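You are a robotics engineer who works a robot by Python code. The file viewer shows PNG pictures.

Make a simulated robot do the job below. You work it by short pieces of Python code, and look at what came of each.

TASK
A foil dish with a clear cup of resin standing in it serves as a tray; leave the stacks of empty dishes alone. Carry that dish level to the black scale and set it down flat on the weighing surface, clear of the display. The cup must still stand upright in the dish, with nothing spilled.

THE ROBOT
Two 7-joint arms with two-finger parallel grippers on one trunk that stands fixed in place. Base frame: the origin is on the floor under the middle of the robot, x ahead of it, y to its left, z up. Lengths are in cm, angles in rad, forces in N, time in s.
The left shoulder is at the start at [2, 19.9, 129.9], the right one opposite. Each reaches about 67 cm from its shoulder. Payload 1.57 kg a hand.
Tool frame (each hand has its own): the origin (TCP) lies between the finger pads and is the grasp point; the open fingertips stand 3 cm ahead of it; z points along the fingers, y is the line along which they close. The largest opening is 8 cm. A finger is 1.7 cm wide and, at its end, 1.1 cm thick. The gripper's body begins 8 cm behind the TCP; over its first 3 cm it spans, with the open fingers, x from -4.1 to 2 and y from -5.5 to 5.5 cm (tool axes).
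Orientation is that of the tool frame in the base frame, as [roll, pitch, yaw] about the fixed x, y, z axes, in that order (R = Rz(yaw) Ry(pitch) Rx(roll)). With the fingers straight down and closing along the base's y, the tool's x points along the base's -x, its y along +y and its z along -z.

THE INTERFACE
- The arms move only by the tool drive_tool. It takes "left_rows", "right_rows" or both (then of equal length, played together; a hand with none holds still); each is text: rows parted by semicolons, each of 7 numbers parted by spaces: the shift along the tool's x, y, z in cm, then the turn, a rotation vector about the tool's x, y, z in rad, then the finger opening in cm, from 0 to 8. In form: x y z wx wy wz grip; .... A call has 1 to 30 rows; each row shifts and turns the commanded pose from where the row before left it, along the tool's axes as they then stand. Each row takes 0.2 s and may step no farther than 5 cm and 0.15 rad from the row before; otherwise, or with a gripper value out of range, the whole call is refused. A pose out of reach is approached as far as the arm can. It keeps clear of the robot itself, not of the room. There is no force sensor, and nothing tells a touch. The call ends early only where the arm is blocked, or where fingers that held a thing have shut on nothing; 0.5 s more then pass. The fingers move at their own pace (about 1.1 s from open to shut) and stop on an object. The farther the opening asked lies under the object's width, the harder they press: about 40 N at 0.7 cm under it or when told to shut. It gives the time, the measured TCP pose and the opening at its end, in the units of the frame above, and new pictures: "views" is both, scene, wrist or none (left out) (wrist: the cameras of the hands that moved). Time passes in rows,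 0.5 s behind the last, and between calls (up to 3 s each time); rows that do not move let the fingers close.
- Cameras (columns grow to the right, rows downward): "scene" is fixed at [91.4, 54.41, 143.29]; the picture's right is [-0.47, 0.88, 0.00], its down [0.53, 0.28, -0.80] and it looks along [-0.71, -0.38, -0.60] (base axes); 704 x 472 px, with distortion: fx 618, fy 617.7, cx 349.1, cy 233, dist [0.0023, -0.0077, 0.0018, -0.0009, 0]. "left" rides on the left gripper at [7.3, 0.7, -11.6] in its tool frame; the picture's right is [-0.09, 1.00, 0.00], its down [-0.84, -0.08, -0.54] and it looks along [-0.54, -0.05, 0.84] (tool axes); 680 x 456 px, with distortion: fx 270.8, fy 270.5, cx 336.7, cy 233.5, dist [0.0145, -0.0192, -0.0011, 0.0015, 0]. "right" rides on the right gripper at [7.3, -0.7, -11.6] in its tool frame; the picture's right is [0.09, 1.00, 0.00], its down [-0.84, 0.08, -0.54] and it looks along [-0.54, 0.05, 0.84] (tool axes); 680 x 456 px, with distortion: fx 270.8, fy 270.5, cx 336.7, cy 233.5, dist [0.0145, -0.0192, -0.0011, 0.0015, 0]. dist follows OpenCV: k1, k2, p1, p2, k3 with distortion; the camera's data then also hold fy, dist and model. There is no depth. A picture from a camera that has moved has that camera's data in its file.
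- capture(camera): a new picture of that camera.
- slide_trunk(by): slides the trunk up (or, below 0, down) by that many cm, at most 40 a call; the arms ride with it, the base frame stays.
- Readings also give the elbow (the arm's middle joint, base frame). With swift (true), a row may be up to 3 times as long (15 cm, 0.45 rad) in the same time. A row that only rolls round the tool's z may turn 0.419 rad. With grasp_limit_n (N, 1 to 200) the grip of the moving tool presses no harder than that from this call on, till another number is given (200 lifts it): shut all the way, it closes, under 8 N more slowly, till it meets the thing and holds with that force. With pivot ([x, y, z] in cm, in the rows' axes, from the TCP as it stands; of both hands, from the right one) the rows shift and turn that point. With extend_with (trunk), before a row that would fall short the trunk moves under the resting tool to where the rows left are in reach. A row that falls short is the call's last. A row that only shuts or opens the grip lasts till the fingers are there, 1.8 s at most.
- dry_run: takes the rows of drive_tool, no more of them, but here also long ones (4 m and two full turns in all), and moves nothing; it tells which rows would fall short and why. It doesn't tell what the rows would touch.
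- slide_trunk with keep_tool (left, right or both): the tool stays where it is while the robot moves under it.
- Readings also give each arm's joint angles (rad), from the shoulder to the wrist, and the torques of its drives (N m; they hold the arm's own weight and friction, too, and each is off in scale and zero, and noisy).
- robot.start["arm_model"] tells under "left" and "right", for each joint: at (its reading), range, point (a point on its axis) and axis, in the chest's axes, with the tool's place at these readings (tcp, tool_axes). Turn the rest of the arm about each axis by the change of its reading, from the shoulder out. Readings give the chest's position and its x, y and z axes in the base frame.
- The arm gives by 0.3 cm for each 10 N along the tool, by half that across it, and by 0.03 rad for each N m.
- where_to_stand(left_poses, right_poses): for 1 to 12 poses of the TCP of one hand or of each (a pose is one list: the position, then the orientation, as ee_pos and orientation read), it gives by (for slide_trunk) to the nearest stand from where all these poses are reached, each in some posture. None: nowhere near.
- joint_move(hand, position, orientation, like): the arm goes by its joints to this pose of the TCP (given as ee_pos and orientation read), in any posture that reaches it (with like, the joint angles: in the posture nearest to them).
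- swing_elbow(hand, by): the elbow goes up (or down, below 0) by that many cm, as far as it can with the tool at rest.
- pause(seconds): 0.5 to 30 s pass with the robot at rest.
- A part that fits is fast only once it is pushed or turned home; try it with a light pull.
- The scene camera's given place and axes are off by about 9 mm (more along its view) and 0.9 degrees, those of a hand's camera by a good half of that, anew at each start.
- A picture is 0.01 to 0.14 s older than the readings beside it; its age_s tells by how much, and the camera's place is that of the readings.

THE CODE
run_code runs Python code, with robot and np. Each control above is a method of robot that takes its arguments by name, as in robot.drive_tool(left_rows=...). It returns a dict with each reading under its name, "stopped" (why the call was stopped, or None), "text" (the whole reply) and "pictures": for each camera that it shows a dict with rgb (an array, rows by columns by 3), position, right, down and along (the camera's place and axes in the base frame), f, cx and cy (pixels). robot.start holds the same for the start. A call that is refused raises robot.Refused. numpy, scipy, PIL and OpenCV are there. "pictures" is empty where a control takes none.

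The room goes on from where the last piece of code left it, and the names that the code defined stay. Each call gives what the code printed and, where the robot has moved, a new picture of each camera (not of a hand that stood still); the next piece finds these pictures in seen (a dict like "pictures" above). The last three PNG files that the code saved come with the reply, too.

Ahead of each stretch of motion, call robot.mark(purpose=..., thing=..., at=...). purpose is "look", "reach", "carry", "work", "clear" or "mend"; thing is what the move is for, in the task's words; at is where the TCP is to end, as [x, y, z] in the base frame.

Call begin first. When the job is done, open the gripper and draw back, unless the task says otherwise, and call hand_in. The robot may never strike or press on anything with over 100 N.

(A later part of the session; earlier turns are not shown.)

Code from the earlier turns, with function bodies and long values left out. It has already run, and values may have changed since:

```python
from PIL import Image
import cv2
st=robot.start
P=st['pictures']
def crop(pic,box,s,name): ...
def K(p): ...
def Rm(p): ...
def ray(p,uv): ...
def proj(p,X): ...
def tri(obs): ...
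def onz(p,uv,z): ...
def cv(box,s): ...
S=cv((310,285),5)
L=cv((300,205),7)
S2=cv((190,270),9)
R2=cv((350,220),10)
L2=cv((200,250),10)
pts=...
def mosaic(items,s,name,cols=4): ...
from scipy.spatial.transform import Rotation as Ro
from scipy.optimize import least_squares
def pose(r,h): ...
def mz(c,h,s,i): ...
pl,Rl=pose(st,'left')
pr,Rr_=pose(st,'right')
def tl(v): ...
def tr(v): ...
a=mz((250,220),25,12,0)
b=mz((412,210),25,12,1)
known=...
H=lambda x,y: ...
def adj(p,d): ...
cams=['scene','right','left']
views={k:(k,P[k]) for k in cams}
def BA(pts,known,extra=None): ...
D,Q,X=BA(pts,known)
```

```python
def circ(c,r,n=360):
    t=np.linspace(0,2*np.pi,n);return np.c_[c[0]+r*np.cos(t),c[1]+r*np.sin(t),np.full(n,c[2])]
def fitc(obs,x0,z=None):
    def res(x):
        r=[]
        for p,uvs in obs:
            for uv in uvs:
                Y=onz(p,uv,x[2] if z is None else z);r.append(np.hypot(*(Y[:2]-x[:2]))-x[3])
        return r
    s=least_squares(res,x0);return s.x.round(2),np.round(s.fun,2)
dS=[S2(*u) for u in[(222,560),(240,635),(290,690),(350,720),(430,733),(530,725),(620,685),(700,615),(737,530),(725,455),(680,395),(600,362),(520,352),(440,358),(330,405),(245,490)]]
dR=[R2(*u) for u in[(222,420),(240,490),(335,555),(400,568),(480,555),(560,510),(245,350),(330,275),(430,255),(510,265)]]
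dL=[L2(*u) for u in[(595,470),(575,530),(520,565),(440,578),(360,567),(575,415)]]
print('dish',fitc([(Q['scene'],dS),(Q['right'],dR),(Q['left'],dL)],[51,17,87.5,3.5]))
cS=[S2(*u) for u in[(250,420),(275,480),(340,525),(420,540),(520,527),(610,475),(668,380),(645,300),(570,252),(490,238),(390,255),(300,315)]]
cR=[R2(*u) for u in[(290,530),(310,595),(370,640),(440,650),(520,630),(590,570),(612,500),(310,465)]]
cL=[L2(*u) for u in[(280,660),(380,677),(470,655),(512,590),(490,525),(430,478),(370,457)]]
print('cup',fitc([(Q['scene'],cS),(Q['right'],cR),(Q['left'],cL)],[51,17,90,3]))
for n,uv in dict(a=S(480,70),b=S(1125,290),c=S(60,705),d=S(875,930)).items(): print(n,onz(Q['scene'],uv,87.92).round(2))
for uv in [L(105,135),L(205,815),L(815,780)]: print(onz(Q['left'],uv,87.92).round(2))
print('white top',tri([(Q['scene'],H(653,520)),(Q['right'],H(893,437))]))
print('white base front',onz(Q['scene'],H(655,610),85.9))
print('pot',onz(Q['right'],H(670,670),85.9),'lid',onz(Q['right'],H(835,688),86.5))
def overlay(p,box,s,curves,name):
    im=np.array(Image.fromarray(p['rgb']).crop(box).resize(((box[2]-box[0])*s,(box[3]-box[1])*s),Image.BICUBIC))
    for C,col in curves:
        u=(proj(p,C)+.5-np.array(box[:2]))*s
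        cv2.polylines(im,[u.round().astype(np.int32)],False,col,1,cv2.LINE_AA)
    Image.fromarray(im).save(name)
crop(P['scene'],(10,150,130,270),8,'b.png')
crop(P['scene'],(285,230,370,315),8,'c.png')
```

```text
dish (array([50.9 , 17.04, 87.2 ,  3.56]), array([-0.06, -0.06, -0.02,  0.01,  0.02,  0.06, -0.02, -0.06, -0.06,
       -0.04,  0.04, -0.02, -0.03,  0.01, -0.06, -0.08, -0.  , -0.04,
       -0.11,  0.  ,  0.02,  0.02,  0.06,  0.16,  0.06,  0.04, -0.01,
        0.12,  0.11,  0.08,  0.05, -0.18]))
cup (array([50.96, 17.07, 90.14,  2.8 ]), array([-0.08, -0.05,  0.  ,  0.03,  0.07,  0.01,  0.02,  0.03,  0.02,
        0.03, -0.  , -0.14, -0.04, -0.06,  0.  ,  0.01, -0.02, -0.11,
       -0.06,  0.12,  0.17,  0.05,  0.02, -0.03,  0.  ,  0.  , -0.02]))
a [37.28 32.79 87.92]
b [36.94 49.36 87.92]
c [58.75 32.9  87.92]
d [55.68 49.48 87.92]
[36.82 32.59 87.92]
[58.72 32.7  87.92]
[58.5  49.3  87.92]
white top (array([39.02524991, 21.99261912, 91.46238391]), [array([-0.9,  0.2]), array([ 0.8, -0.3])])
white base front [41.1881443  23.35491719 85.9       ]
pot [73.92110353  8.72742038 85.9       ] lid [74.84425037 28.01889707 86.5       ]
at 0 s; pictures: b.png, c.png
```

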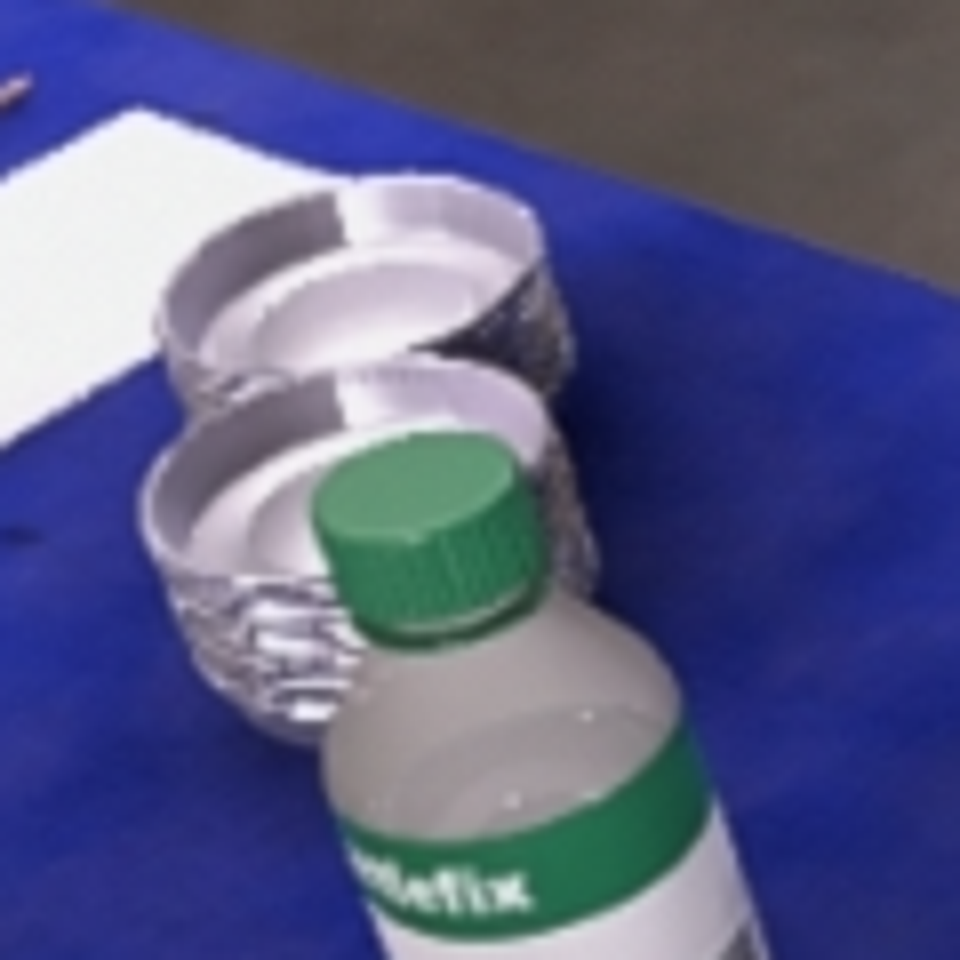

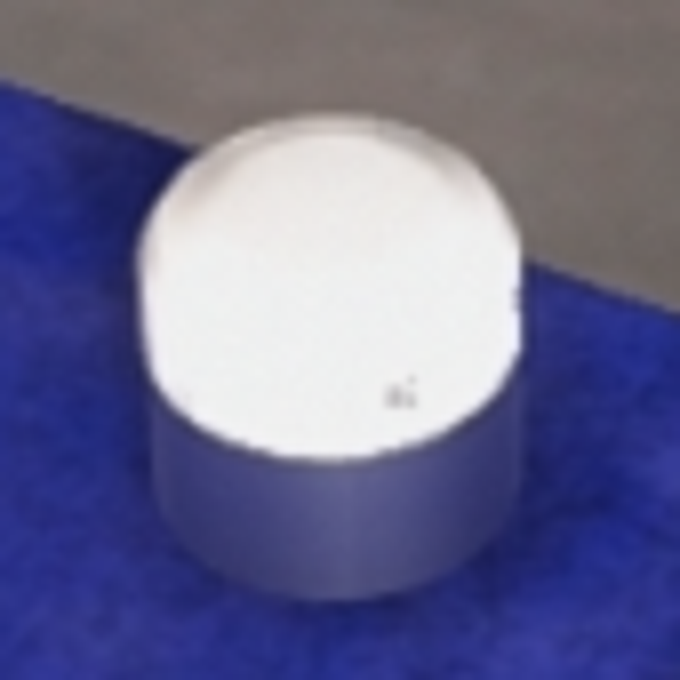

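```python
R0=np.diag([-1.,1,-1])
def ori(tilt,yaw): return Ro.from_euler('z',yaw,degrees=True).as_matrix()@Ro.from_euler('y',-tilt,degrees=True).as_matrix()@R0
def P6(p,R): return [float(v) for v in list(p)+list(Ro.from_matrix(R).as_euler('xyz'))]
am=st['arm_model']['left']
pt=np.array(am['point']);print(np.linalg.norm(pt[3]-pt[1]),np.linalg.norm(pt[5]-pt[3]))
for tilt in(10,15,20,25,30):
  for y0,y1 in((0,0),(0,20)):
    Ra=ori(tilt,y0);Rb=ori(tilt,y1)
    a=np.array([50.92,17.05,87.25])-2.2*Ra[:,2];b=np.array([49.5,41,89.3])-2.2*Rb[:,2]
    r=robot.where_to_stand(left_poses=[P6(a,Ra),P6(a+[0,0,7],Ra),P6(b+[0,0,5],Rb),P6(b,Rb)])
    print(tilt,y0,y1,r['text'] if isinstance(r,dict) else r)
```

```text
24.065554221750222 22.238014749522943
10 0 0 by: None
10 0 20 by: None
15 0 0 by: None
15 0 20 by: None
20 0 0 by: None
20 0 20 by: None
25 0 0 by: -20.0
25 0 20 by: -20.0
30 0 0 by: -20.0
30 0 20 by: -20.0
at 0 s; pictures: scene
```

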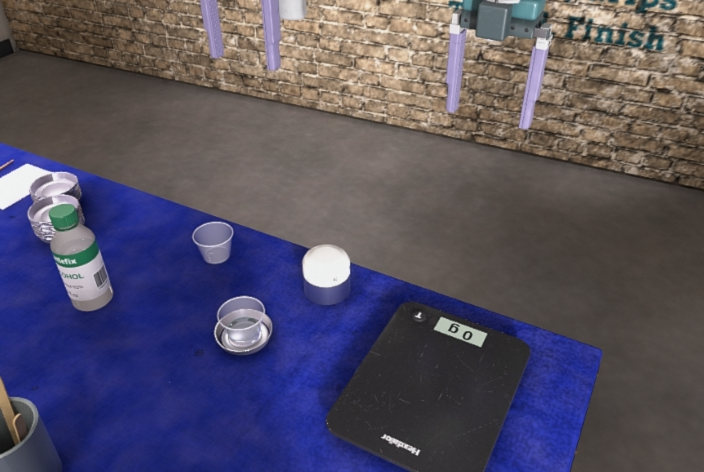

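```python
sh=np.array([2.06,19.8,129.85])
for tilt in(22,25,28,30,35):
  for dz in(-12,-15,-18):
    Ra=ori(tilt,0);Rb=ori(tilt,20)
    a=np.array([50.92,17.05,87.25])-2.2*Ra[:,2];b=np.array([49.3,41,89.3])-2.2*Rb[:,2]
    d=[np.linalg.norm(p-21*R[:,2]-sh-[0,0,dz]).round(1) for p,R in((a,Ra),(b,Rb))]
    print(tilt,dz,d,'cam',(a+Ra@[7.3,.7,-11.6]).round(1))
# white object: fit its base and top
W=cv((285,230),8)
print(fitc([(Q['scene'],[W(160,510),W(200,560),W(270,592),W(335,600),W(420,588),W(490,545),W(518,490)])],[39,22,85.9,3],z=85.9))
for z in(91,92,93): print(z,onz(Q['scene'],W(335,115),z).round(1),onz(Q['right'],H(893,471),z).round(1))
# table height clues: paper corner, stain, base of the empty cup
print('paper',tri([(Q['scene'],cv((10,150),8)(142,107)),(Q['right'],H(32,289))]))
print('stain',tri([(Q['scene'],H(24,433)),(Q['right'],H(100,505))]))
print('stain2',tri([(Q['left'],H(181,609)),(Q['right'],H(262,548))]))
crop(P['scene'],(180,210,250,275),10,'a.png');crop(P['right'],(295,175,355,235),12,'b.png');crop(P['left'],(105,225,170,285),12,'c.png')
```

```text
22 -12 [np.float64(41.3), np.float64(43.7)] cam [39.  17.8 97.3]
22 -15 [np.float64(40.7), np.float64(43.3)] cam [39.  17.8 97.3]
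22 -18 [np.float64(40.4), np.float64(43.1)] cam [39.  17.8 97.3]
25 -12 [np.float64(40.3), np.float64(42.7)] cam [38.5 17.8 96.7]
25 -15 [np.float64(39.7), np.float64(42.2)] cam [38.5 17.8 96.7]
25 -18 [np.float64(39.3), np.float64(42.0)] cam [38.5 17.8 96.7]
28 -12 [np.float64(39.4), np.float64(41.7)] cam [38.  17.8 96. ]
28 -15 [np.float64(38.7), np.float64(41.2)] cam [38.  17.8 96. ]
28 -18 [np.float64(38.3), np.float64(41.0)] cam [38.  17.8 96. ]
30 -12 [np.float64(38.8), np.float64(41.1)] cam [37.7 17.8 95.6]
30 -15 [np.float64(38.1), np.float64(40.6)] cam [37.7 17.8 95.6]
30 -18 [np.float64(37.6), np.float64(40.3)] cam [37.7 17.8 95.6]
35 -12 [np.float64(37.5), np.float64(39.7)] cam [37.  17.8 94.4]
35 -15 [np.float64(36.7), np.float64(39.1)] cam [37.  17.8 94.4]
35 -18 [np.float64(36.1), np.float64(38.7)] cam [37.  17.8 94.4]
(array([38.53, 21.81, 85.89,  3.1 ]), array([ 0.02, -0.01, -0.03, -0.02,  0.04,  0.03, -0.03]))
91 [35.6 20.2 91. ] [42.2 23.  91. ]
92 [36.7 20.8 92. ] [41.6 22.5 92. ]
93 [37.8 21.5 93. ] [41. 22. 93.]
paper (array([ 35.24370051, -41.47980958,  86.04587133]), [array([0.7, 0.5]), array([-1. ,  0.4])])
stain (array([ 48.01601389, -32.69167369,  90.04163394]), [array([-22.3, -22.9]), array([ 36.1, -14.9])])
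stain2 (array([ 85.62508493, -58.22800962,  55.27291085]), [array([0.1, 4.6]), array([ 0.5, -5. ])])
at 0 s; pictures: a.png, b.png, c.png
```

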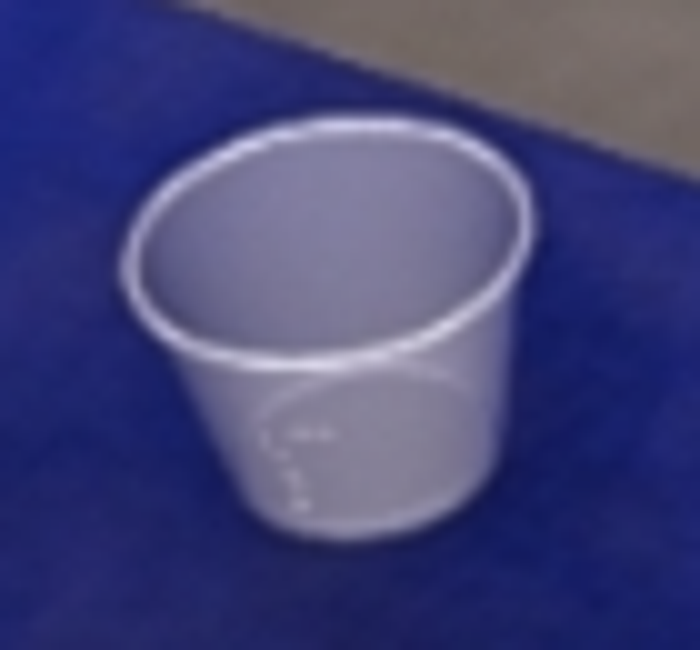

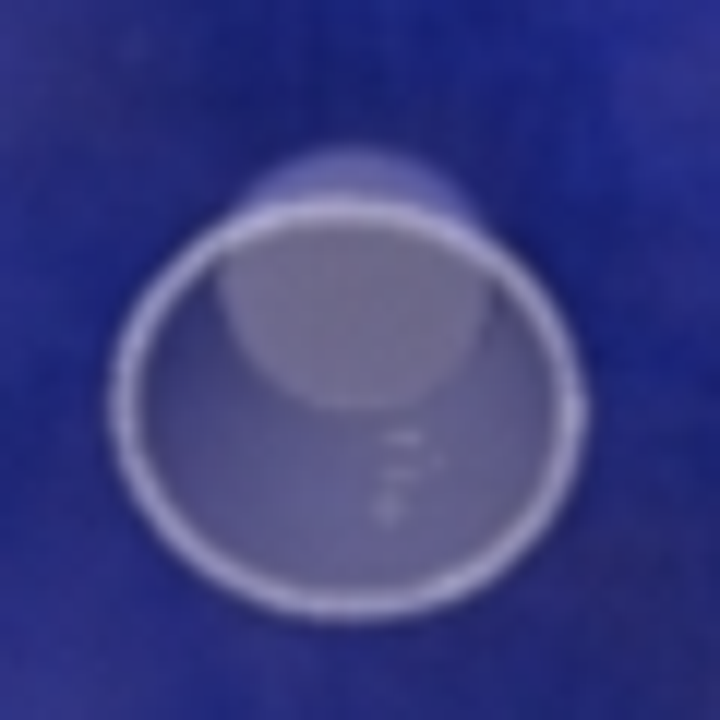

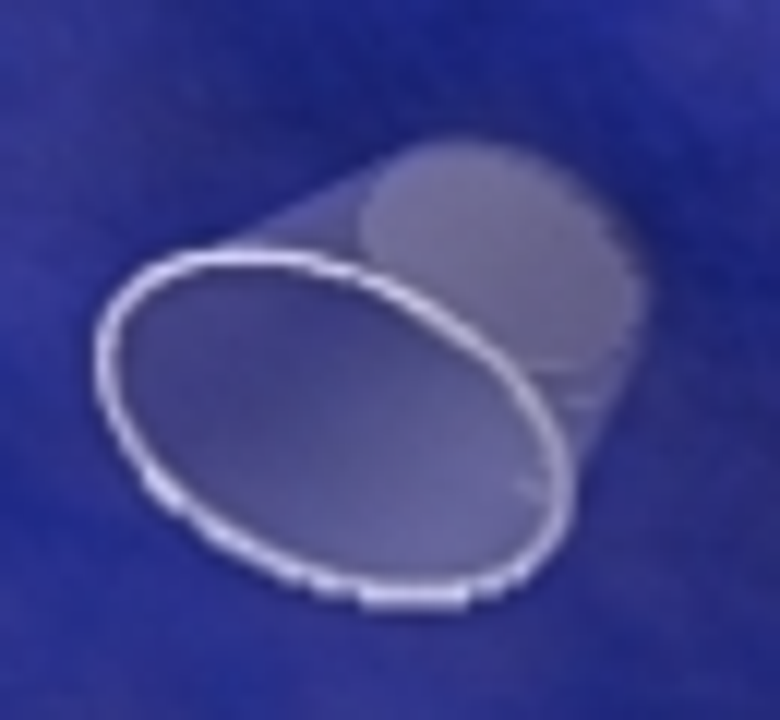

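```python
def rows_from(p,R,poses,grip):
    out=[]
    for i,(q,Rq) in enumerate(poses):
        d=R.T@(q-p);w=Ro.from_matrix(R.T@Rq).as_rotvec()
        g=grip[i] if hasattr(grip,'__len__') else grip
        out.append(' '.join('%.4f'%v for v in list(d)+list(w))+' %.2f'%g);p,R=q,Rq
    return '; '.join(out)
def ease(n):
    t=np.arange(1,n+1)/n;return t**3*(10-15*t+6*t*t)
def bez(C,s):
    C=[np.array(c,float) for c in C]
    while len(C)>1:C=[a*(1-s)+b*s for a,b in zip(C,C[1:])]
    return C[0]
def path(C,Ra,Rb,n):
    w=Ro.from_matrix(Ra.T@Rb).as_rotvec()
    return [(bez(C,s),Ra@Ro.from_rotvec(w*s).as_matrix()) for s in ease(n)]
Rg=ori(26,6);DZ=15
g=np.array([50.92,17.05,87.3])-2.25*Rg[:,2];b=np.array([49.3,41,89.3])-2.25*Rg[:,2]
up=np.array([0,0,DZ]);pre=g+[-2,-.2,8]
print(g,pre,b)
r=robot.dry_run(left_rows=rows_from(pl,Rl,[(pre+up,Rg),(g+up,Rg),(g+up+[0,0,6],Rg),(b+up+[0,0,4],Rg),(b+up,Rg),(b+up+[-4,0,10],Rg)],8))
print(r['text'])
print(onz(Q['scene'],H(585,40),124),onz(Q['scene'],H(585,40),123))
```

```text
[49.93906817 16.94689991 89.3222866 ] [47.93906817 16.74689991 97.3222866 ] [48.31906817 40.89689991 91.3222866 ]
every row is in reach
[ 43.82515923  22.36433531 124.        ] [ 41.32463148  20.6952619  123.        ]
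at 0 s; pictures: scene
```

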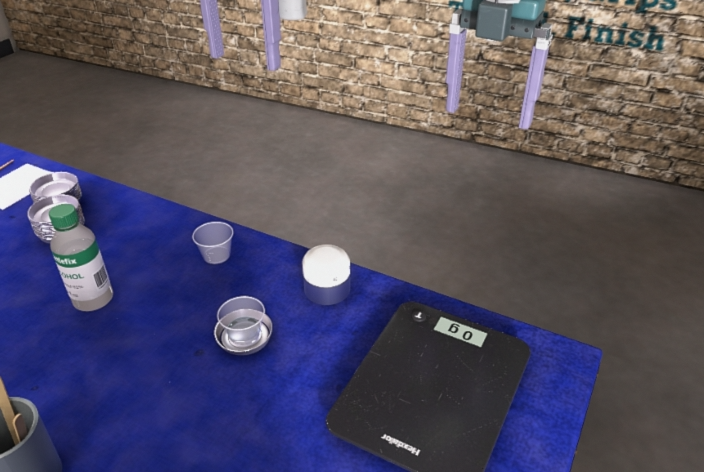

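```python
robot.mark(purpose='reach',thing='foil dish with the cup of resin',at=[float(v) for v in g])
ps=path([pl,[42,32,112.5],pre+up],Rl,Rg,16)
r1=robot.drive_tool(left_rows=rows_from(pl,Rl,ps,8),views='both')
print(r1['text'],P6(pre+up,Rg))
```

```text
t: 4.2
left_ee_pos: [48.04, 16.84, 112.24]
left_orientation: [3.14, 0.452, -3.04]
left_finger_gap: 8.01
left_joint angles: [1.183, 0.483, -0.908, 1.51, 0.805, -1.703, 0.826]
left_joint torques: [9.86, 1.02, 3.94, 2.53, -0.15, 0.31, 0.1]
left_elbow: [23.1, 29.04, 123.22]
right_ee_pos: [29.2, 4.76, 114.35]
right_orientation: [3.14, 0.0, -3.141]
right_finger_gap: 7.99
right_joint angles: [1.47, -0.058, -1.223, 1.513, -1.7, 1.916, -1.611]
right_joint torques: [7.56, 0.34, 3.71, 0.73, -0.19, -0.02, -0.04]
right_elbow: [25.36, -15.87, 128.67]
left joints allow a turn about the tool's z of: [4.014, -2.967]
trunk travel left (down, up): [-67.4, 56.6]
chest position: [0.06, -0.1, 129.84]
chest axes: [[1.0, 0.0, 0.0], [0.0, 1.0, 0.0], [0.0, 0.0, 1.0]] [47.93906816649627, 16.746899909791832, 112.32228660417313, -3.141592653589793, 0.45378560551852587, -3.0368728984701336]
at 4 s; pictures: scene, left
```

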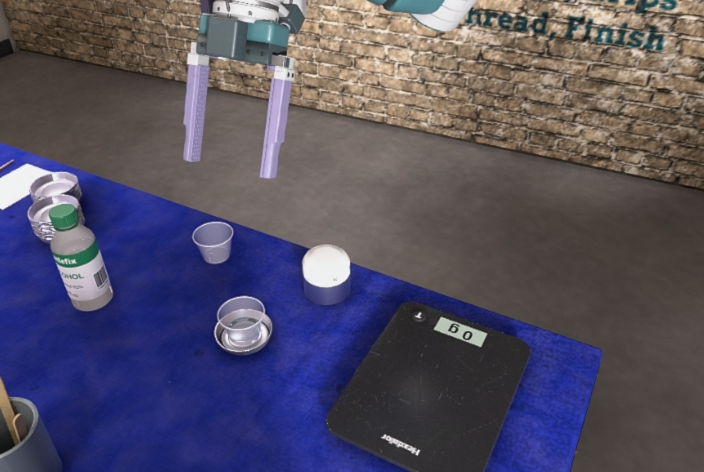

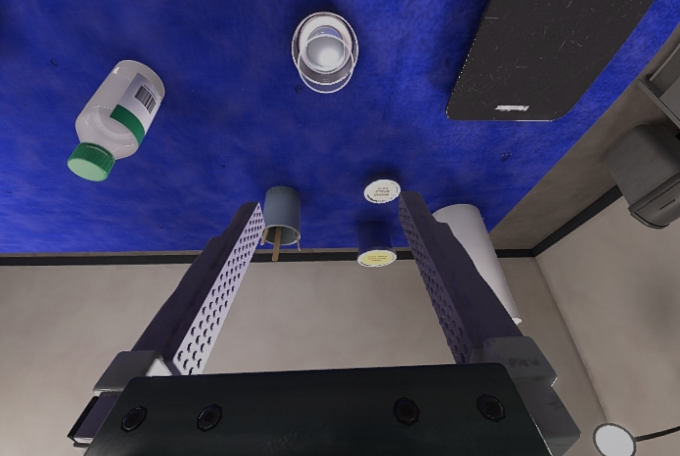

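```python
V1=r1['pictures']
r2=robot.slide_trunk(by=-15)
print(r2['text'])
c=robot.capture(camera='left');V2={'left':c['pictures']['left']};V2['scene']=robot.capture(camera='scene')['pictures']['scene']
print(c['text'])
cur=[(circ([50.9,17.04,87.2],3.56),(255,0,0)),(circ([50.96,17.07,90.14],2.8),(0,255,0))]
overlay(adj(V1['left'],D['left']),(275,0,375,105),9,cur,'a.png')
u=proj(adj(V2['left'],D['left']),[50.9,17.04,88])[0].astype(int);box2=(int(u[0]-85),int(u[1]-80),int(u[0]+85),int(u[1]+80));print(box2)
overlay(adj(V2['left'],D['left']),box2,7,cur,'b.png')
```

```text
t: 6.6
left_ee_pos: [47.85, 16.86, 97.35]
left_orientation: [-3.141, 0.451, -3.037]
left_finger_gap: 8.01
left_joint angles: [1.192, 0.492, -0.918, 1.511, 0.817, -1.695, 0.833]
left_joint torques: [9.71, 1.03, 3.81, 2.45, -0.25, 0.36, 0.07]
left_elbow: [23.25, 29.45, 108.31]
right_ee_pos: [29.13, 4.65, 99.56]
right_orientation: [3.14, 0.0, -3.141]
right_finger_gap: 7.99
right_joint angles: [1.47, -0.058, -1.222, 1.513, -1.7, 1.918, -1.611]
right_joint torques: [7.13, 0.63, 3.25, 0.86, -0.19, -0.1, -0.09]
right_elbow: [25.87, -16.32, 113.28]
trunk travel left (down, up): [-52.4, 71.6]
chest position: [0.09, 0.03, 114.97]
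chest axes: [[1.0, 0.0, 0.0], [0.0, 1.0, 0.0], [0.0, 0.0, 1.0]]
taken
(243, 71, 413, 231)
at 7 s; pictures: scene, right, left, a.png, b.png
```

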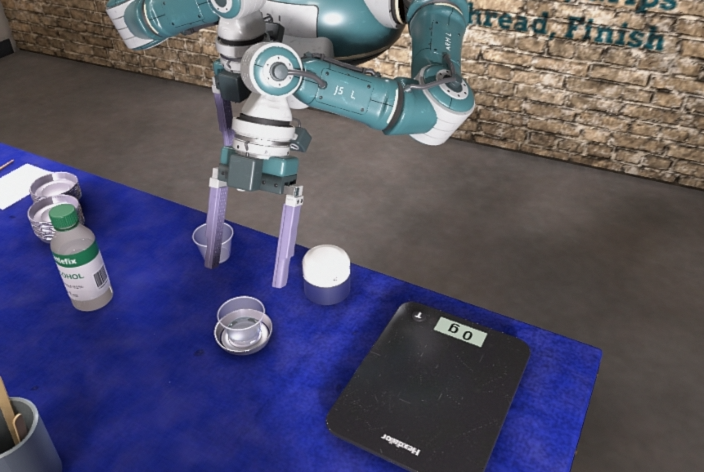

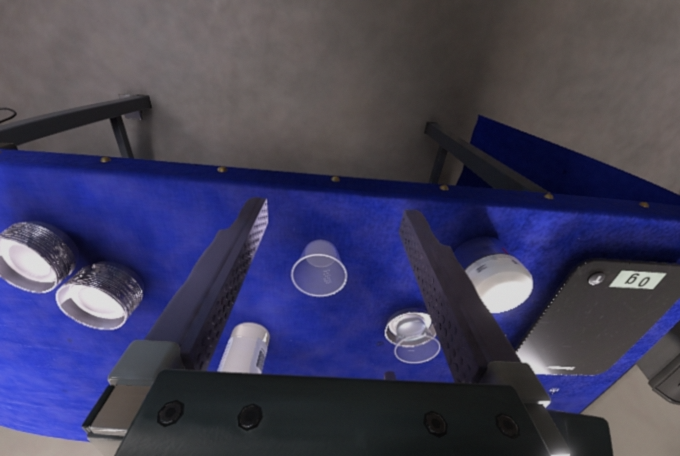

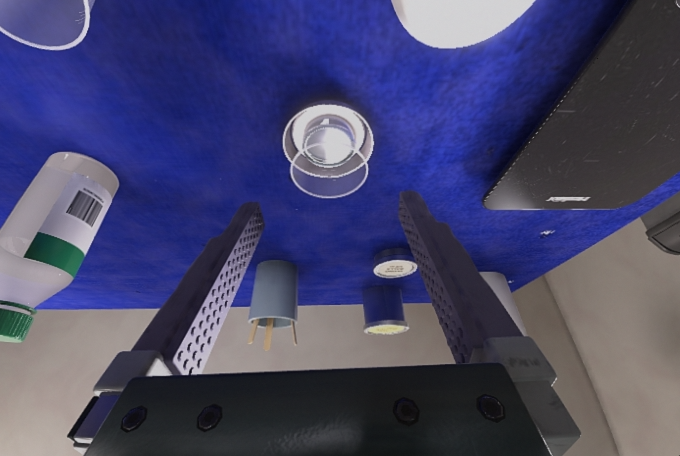

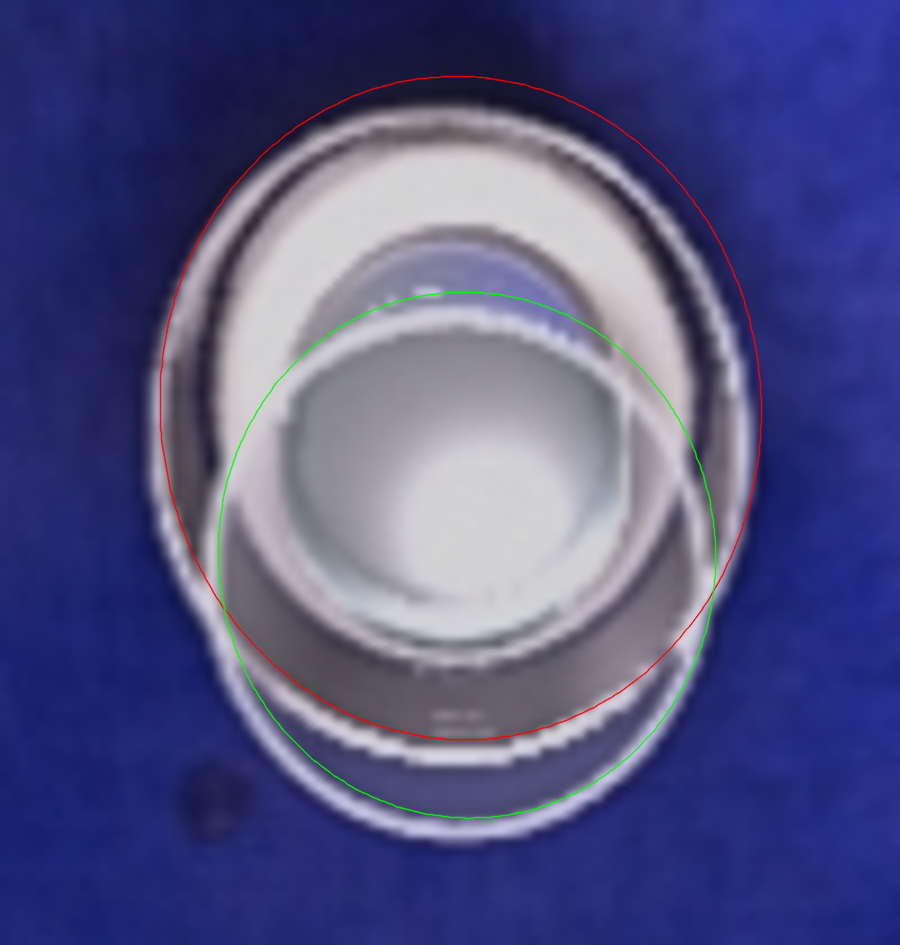

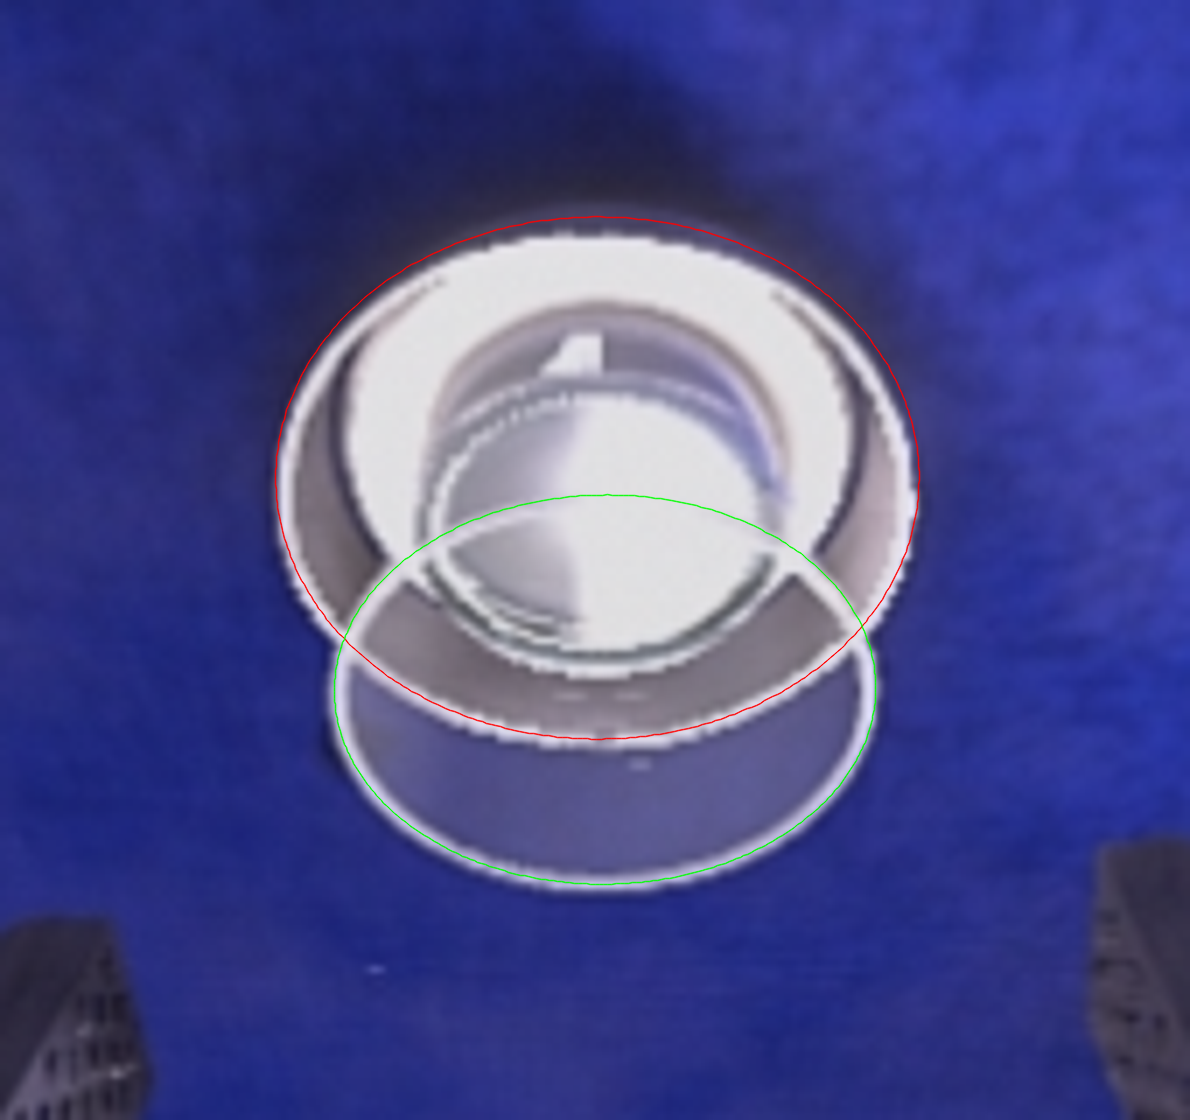

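```python
V2['right']=seen['right']
mosaic([(V1['scene'],(192,154),15),(V1['scene'],(268,170),15),(V2['scene'],(212,261),15),(V2['scene'],(280,280),15)],12,'a.png')
mosaic([(V1['left'],(512,108),30),(V2['left'],(568,199),30),(V1['left'],(92,165),30),(V2['right'],(638,279),30),(V2['right'],(562,367),30),(V2['right'],(319,275),30)],8,'b.png',cols=3)
crop(V2['right'],(375,300,455,375),12,'c.png')
```

```text
at 7 s; pictures: a.png, b.png, c.png
```

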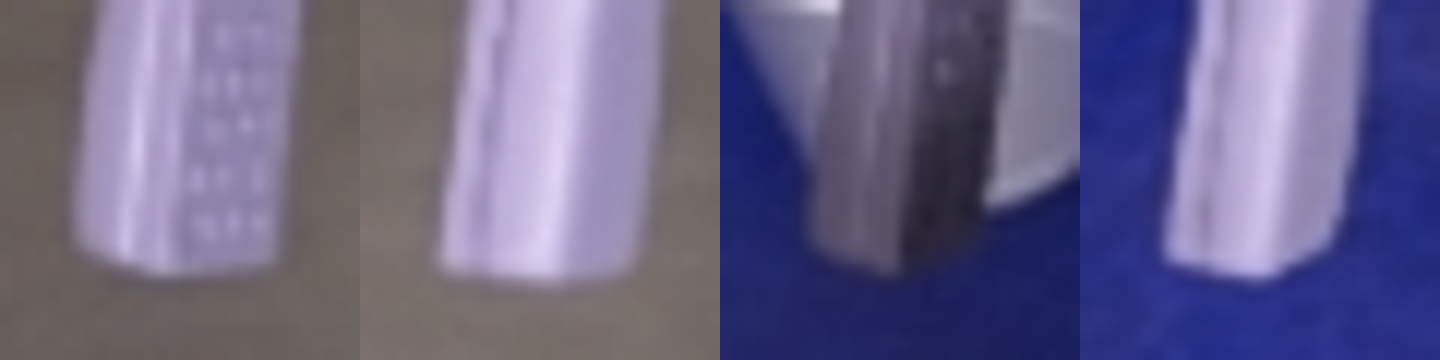

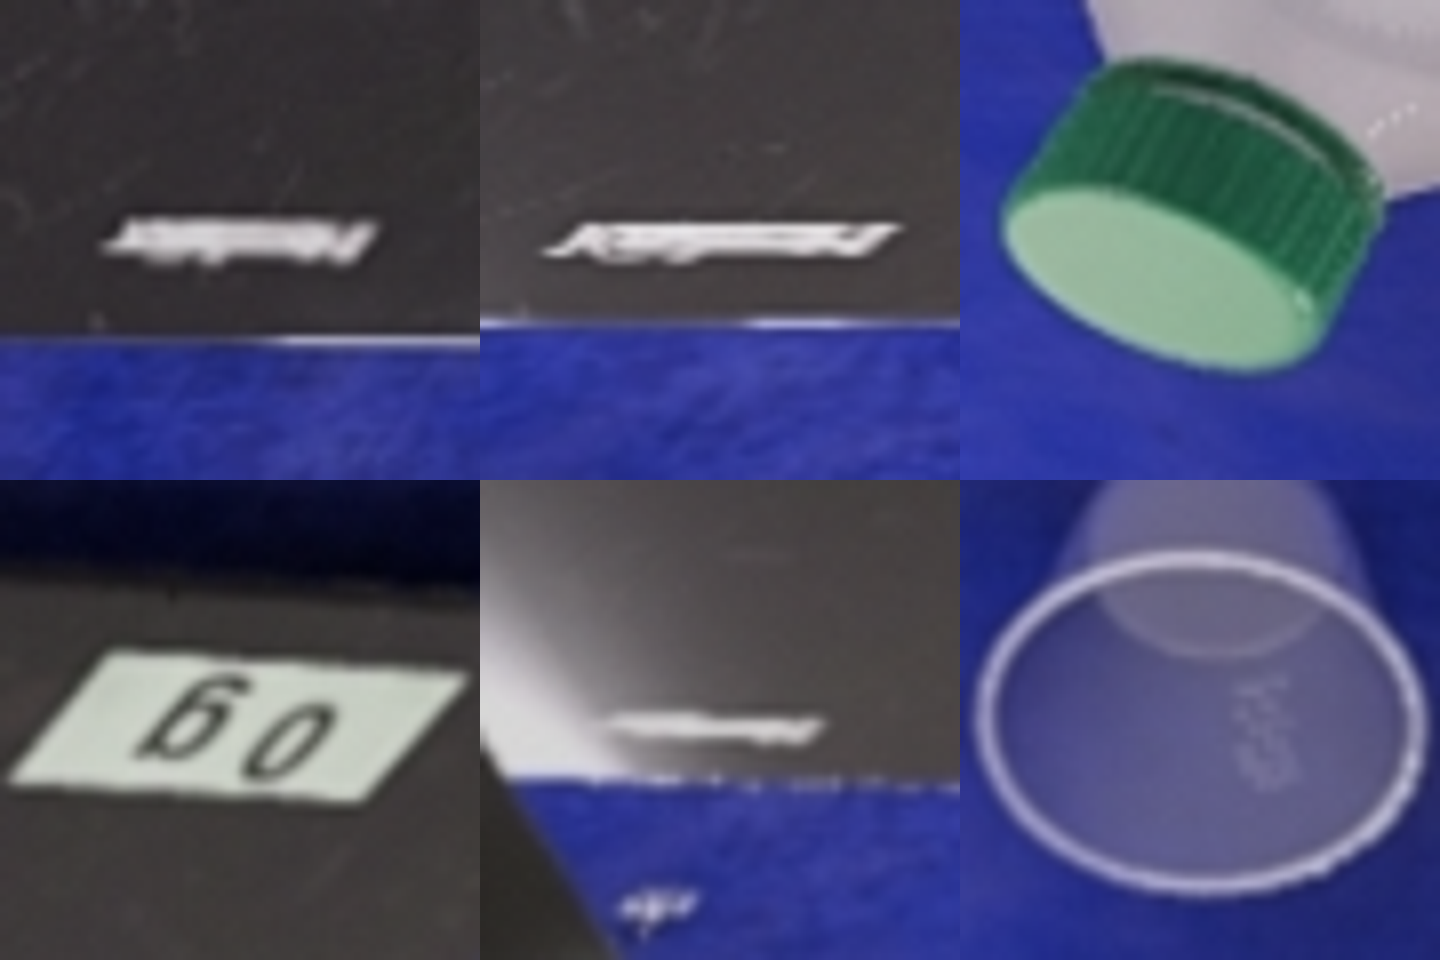

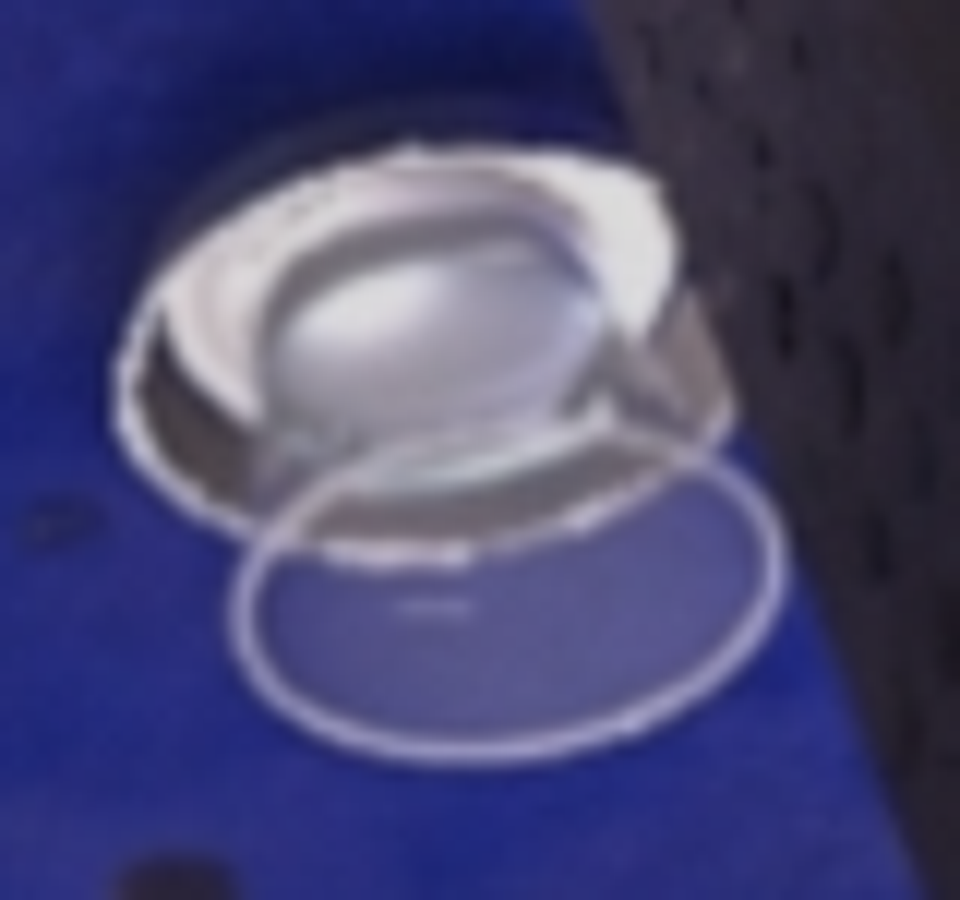

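```python
views.update(l1=('left',V1['left']),l2=('left',V2['left']),r2=('right',V2['right']))
def m8(c,i,j): return lambda x,y: np.array([c[0]-30+(x-480*i)/8-.5,c[1]-30+(y-480*j)/8-.5])
A1=cv((275,0),9);A2=cv(box2,7);A3=cv((375,300),12)
pts['logo'].update(l1=m8((512,108),0,0)(240,240),l2=m8((568,199),1,0)(722,241),r2=m8((562,367),1,1)(712,728))
pts['cap'].update(l1=m8((92,165),2,0)(1160,281))
f=m8((638,279),0,1)
pts['d1']['r2']=f(110,650);pts['d2']['r2']=f(472,673);pts['d3']['r2']=f(365,803);pts['d4']['r2']=f(5,782)
pts['spot'].update(l1=A1(212,800),r2=A3(58,522))
pts.pop('cuprim',None);pts.pop('cup2',None)
pts['nail1']['r2']=np.array([644.5,204.5]);pts['nail2']['r2']=np.array([548.5,196.]);pts['nail3']['r2']=np.array([443.5,187.5]);pts['nail4']['r2']=np.array([335.,178.5]);pts['nail5']['r2']=np.array([222.,169]);pts['nail6']['r2']=np.array([104.,159.5])
p1,R1=pose(r1,'left');p2,R2_=pose(r2,'left')
known2=known+[('scene',p1+R1@[-.85,-4,3],mz((192,154),15,12,0)(168,277)),('scene',p1+R1@[.85,-4,3],mz((192,154),15,12,0)(277,266)),('scene',p1+R1@[-.85,4,3],mz((268,170),15,12,1)(440,270)),
('scene',p2+R2_@[-.85,-4,3],mz((212,261),15,12,2)(897,280)),('scene',p2+R2_@[.85,-4,3],mz((212,261),15,12,2)(980,248)),('scene',p2+R2_@[-.85,4,3],mz((280,280),15,12,3)(1163,260))]
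rims={'dish':{'scene':dS,'right':dR[:6],'l1':[A1(*u) for u in[(440,113),(330,140),(225,240),(175,340),(158,440),(180,550),(290,705),(370,745),(460,757),(560,738),(640,690),(735,520),(745,440),(722,320),(660,215),(560,137)]],
 'l2':[A2(*u) for u in[(285,490),(300,405),(350,330),(300,580),(400,690),(500,730),(640,742),(720,725),(810,680),(885,590),(908,490),(890,400),(840,325),(600,241)]],
 'r2':[A3(*u) for u in[(122,400),(160,480),(230,525),(400,558),(580,522),(700,455),(150,310),(420,155)]]},
 'cup':{'scene':cS,'right':cR,'left':cL,'l1':[A1(*u) for u in[(460,315),(350,340),(570,345),(212,560),(240,690),(330,795),(460,833),(590,795),(675,690),(700,560),(680,480)]],
 'l2':[A2(*u) for u in[(340,690),(370,775),(460,850),(600,885),(740,855),(835,780),(870,690),(835,605),(375,605),(500,522)]],
 'r2':[A3(*u) for u in[(240,620),(280,700),(380,742),(480,752),(620,725),(730,660),(778,565),(740,485),(290,515),(370,465)]]}}
def BA2(pts,known,rims):
    names=list(pts);vs=[v for v in views if v!='scene']
    X0=np.array([tri([(adj(views[k][1],D[views[k][0]]),uv) for k,uv in pts[n].items()])[0] for n in names])
    n0=18+6*len(vs)
    def un(x):
        Dd={c:x[6*i:6*i+6] for i,c in enumerate(cams)}
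        E={v:x[18+6*i:24+6*i] for i,v in enumerate(vs)};E['scene']=np.zeros(6)
        Q={v:adj(p,Dd[c]+E[v]) for v,(c,p) in views.items()}
        return Dd,E,Q,{'dish':x[n0:n0+4],'cup':x[n0+4:n0+8]},dict(zip(names,x[n0+8:].reshape(-1,3)))
    und={(n,v):np.c_[cv2.undistortPoints(np.array(u,float)[:,None],K(views[v][1]),np.array(views[v][1]['dist'],float))[:,0],np.ones(len(u))] for n in rims for v,u in rims[n].items()}
    def res(x):
        Dd,E,Q,C,X=un(x);r=[]
        for n in names:
            w=1/0.4 if n[0]=='d' else 1/0.8
            for k,uv in pts[n].items(): r+=list((proj(Q[k],X[n])[0]-uv)*w)
        Q0={k:adj(views[k][1],Dd[k]) for k in cams}
        for k,Xk,uv in known: r+=list((proj(Q0[k],Xk)[0]-uv)/1.0)
        for c in cams:
            s=1 if c=='scene' else .6
            r+=list(Dd[c][:3]/(np.array([.6,.6,1.0])*s))+list(Dd[c][3:]/(0.011*s))
        for v in vs:r+=list(E[v][:3]/.06)+list(E[v][3:]/.0015)
        zs=[X[n][2] for n in['d1','d2','d3','d4','logo']];r+=list((np.array(zs)-np.mean(zs))/0.04)
        zs=[X[n][2] for n in names if n.startswith('nail')];r+=list((np.array(zs)-np.mean(zs))/0.05)
        for (n,v),U in und.items():
            d=U@Rm(Q[v]);o=Q[v]['position'];t=(C[n][2]-o[2])/d[:,2];Y=o+d*t[:,None]
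            r+=list((np.hypot(*(Y[:,:2]-C[n][:2]).T)-C[n][3])/(t/Q[v]['f'])/1.0)
        return np.array(r)
    s=least_squares(res,np.r_[np.concatenate([D[c] for c in cams]),np.zeros(6*len(vs)),[50.9,17,87.3,3.5],[51,17,90.1,2.8],X0.ravel()],x_scale='jac',max_nfev=12)
    print('cost',s.cost,len(s.fun));cov=np.linalg.inv(s.jac.T@s.jac);print('sd',np.sqrt(np.diag(cov))[n0:n0+8].round(3))
    return un(s.x)
D,E,Q,C,X=BA2(pts,known2,rims)
for d_ in(D,E,C,X):
    for k,v in d_.items():print(k,v.round(3))
cur=[(circ(C['dish'],C['dish'][3]),(255,0,0)),(circ(C['cup'],C['cup'][3]),(0,255,0)),(circ([*C['dish'][:2],86.0],3.15),(255,255,0))]
overlay(Q['scene'],(190,270,300,370),9,cur,'a.png');overlay(Q['l2'],box2,7,cur,'b.png');overlay(Q['r2'],(375,300,455,375),12,cur,'c.png')
```

```text
cost 45.5205997117838 328
sd [0.06  0.049 0.066 0.017 0.058 0.046 0.059 0.016]
scene [-0.247 -0.243  0.146  0.016  0.008 -0.002]
right [ 0.025 -0.752 -0.009 -0.005 -0.005 -0.006]
left [ 0.285 -0.178  0.112  0.    -0.008  0.011]
right [ 0.006 -0.013 -0.006 -0.    -0.001 -0.001]
left [ 0.001  0.016 -0.01   0.001 -0.     0.002]
l1 [ 0.005 -0.099  0.007 -0.002 -0.    -0.001]
l2 [-0.026  0.009 -0.041  0.     0.     0.   ]
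r2 [ 0.053  0.053 -0.053  0.001 -0.     0.   ]
scene [0. 0. 0. 0. 0. 0.]
dish [50.993 17.023 87.231  3.512]
cup [50.991 17.039 90.121  2.77 ]
d1 [38.157 37.883 87.886]
d2 [38.146 43.94  87.917]
d3 [40.639 44.007 87.926]
d4 [40.649 37.915 87.902]
T [39.44  35.492 88.127]
logo [56.929 41.078 87.929]
spot [55.758 13.702 86.043]
cap [ 54.913  -4.999 100.365]
corner [32.236 56.708 85.699]
nail0 [31.979 52.989 83.317]
nail1 [31.977 40.988 83.303]
nail2 [31.959 28.937 83.311]
nail3 [31.979 16.991 83.299]
nail4 [31.94   5.079 83.304]
nail5 [31.958 -6.826 83.312]
nail6 [ 31.989 -18.776  83.309]
at 7 s; pictures: a.png, b.png, c.png
```

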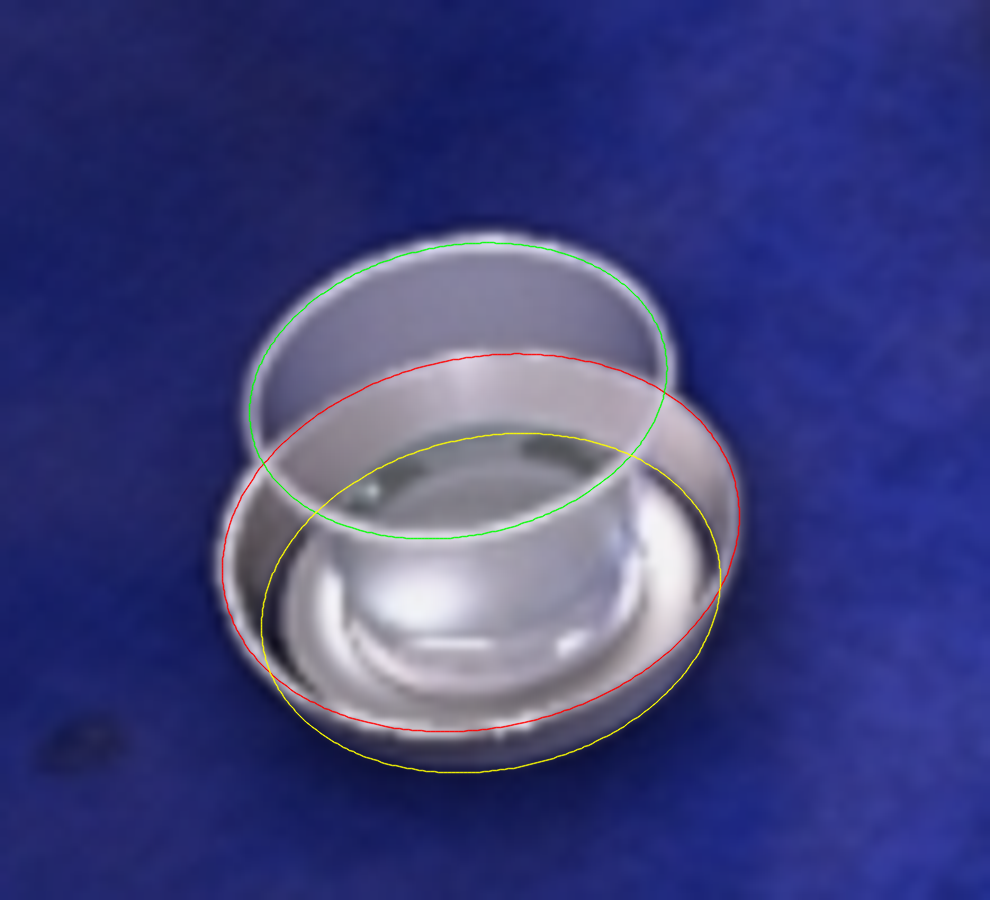

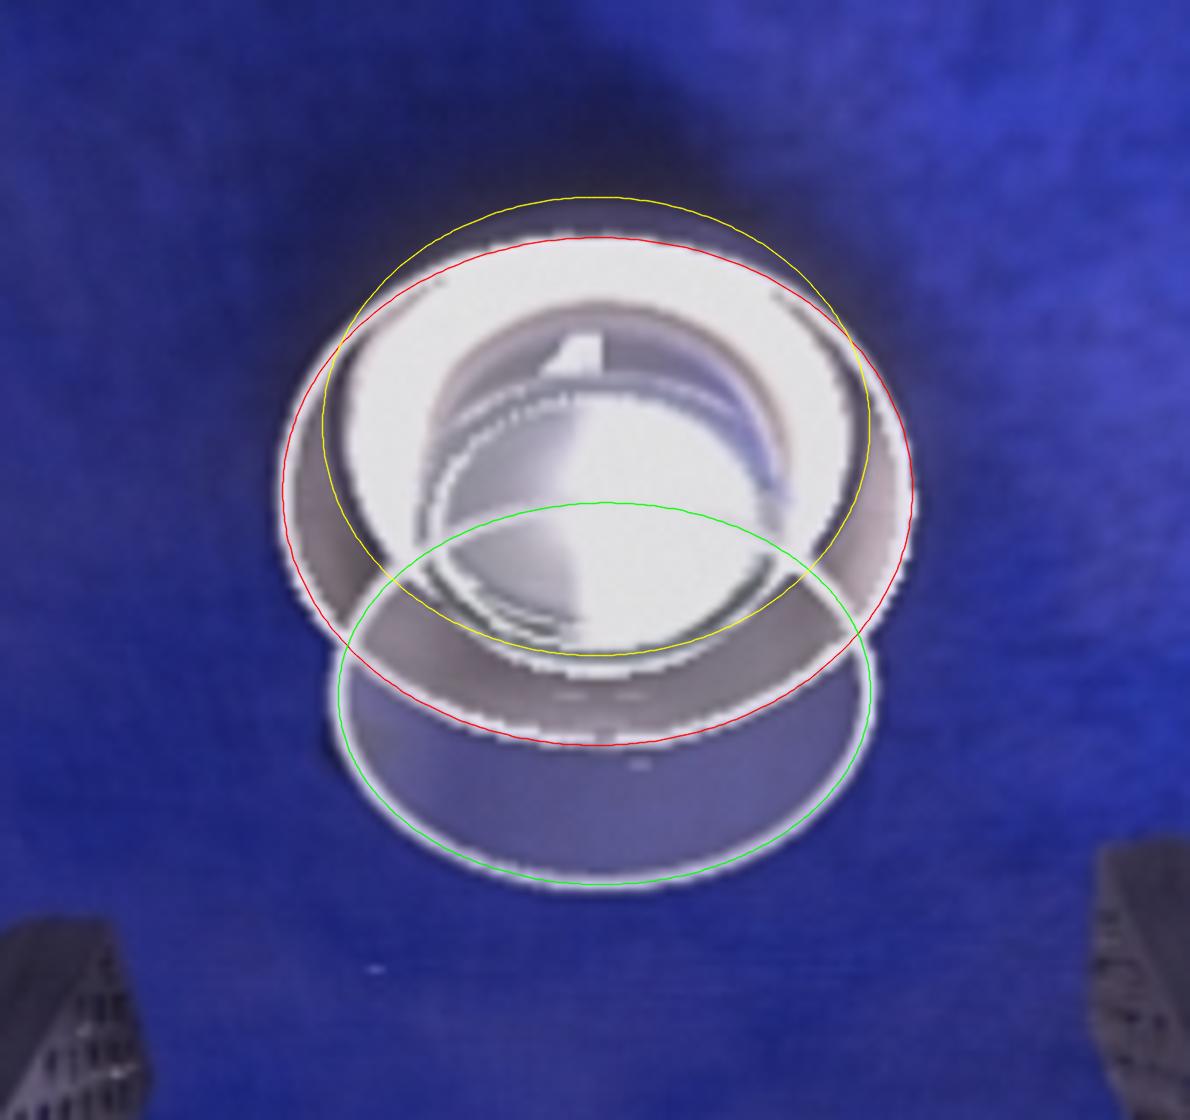

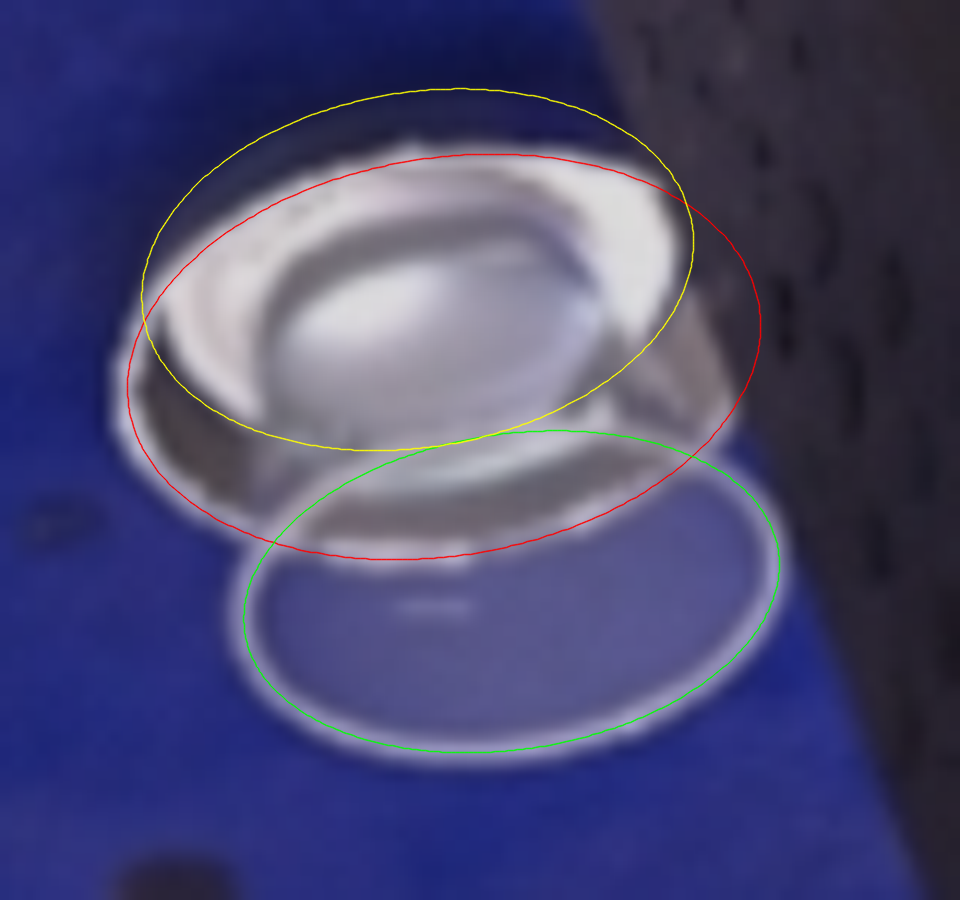

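```python
dc=np.array([50.99,17.03,87.23])
g=dc-2.29*Rg[:,2]
pc=np.array([47.92,16.83,97.33]);Rc=Rg
robot.mark(purpose='reach',thing='foil dish with the cup of resin',at=[float(v) for v in g])
ps=path([pc,g+[-.5,-.05,3.5],g],Rc,Rg,11)
r3=robot.drive_tool(left_rows=rows_from(pc,Rc,ps,8),views='both');pc=g.copy()
print(r3['text'],g)
V3=r3['pictures'];p3,R3=pose(r3,'left')
def tips(p,R,gap): return [(np.array([p+R@[x,s*gap/2,z] for x,z in[(.85,0),(.85,3),(-.85,3),(-.85,0)]]),(0,255,255)) for s in(1,-1)]
overlay(adj(V3['left'],D['left']),(230,150,430,320),6,cur[:2]+tips(p3,R3,8),'a.png')
overlay(adj(V3['scene'],D['scene']),(185,260,305,370),9,cur[:2]+tips(p3,R3,8),'b.png')
```

```text
t: 9.0
left_ee_pos: [49.85, 16.82, 89.25]
left_orientation: [-3.141, 0.451, -3.037]
left_finger_gap: 8.01
left_joint angles: [1.061, 0.435, -0.976, 1.314, 0.707, -1.445, 0.777]
left_joint torques: [10.02, 0.35, 3.53, 2.92, -0.28, 0.31, 0.09]
left_elbow: [22.38, 27.9, 105.23]
right_ee_pos: [29.12, 4.65, 99.51]
right_orientation: [3.14, 0.0, -3.141]
right_finger_gap: 7.99
right_joint angles: [1.468, -0.058, -1.222, 1.515, -1.7, 1.916, -1.611]
right_joint torques: [7.8, 0.13, 3.49, 0.6, -0.12, 0.0, -0.07]
right_elbow: [25.63, -15.98, 113.31]
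left joints allow a turn about the tool's z of: [4.014, -2.967]
trunk travel left (down, up): [-52.4, 71.6]
chest position: [0.09, 0.03, 114.96]
chest axes: [[1.0, 0.0, 0.0], [0.0, 1.0, 0.0], [0.0, 0.0, 1.0]] [49.99162938 16.92506702 89.28823837]
at 9 s; pictures: scene, left, a.png, b.png
```

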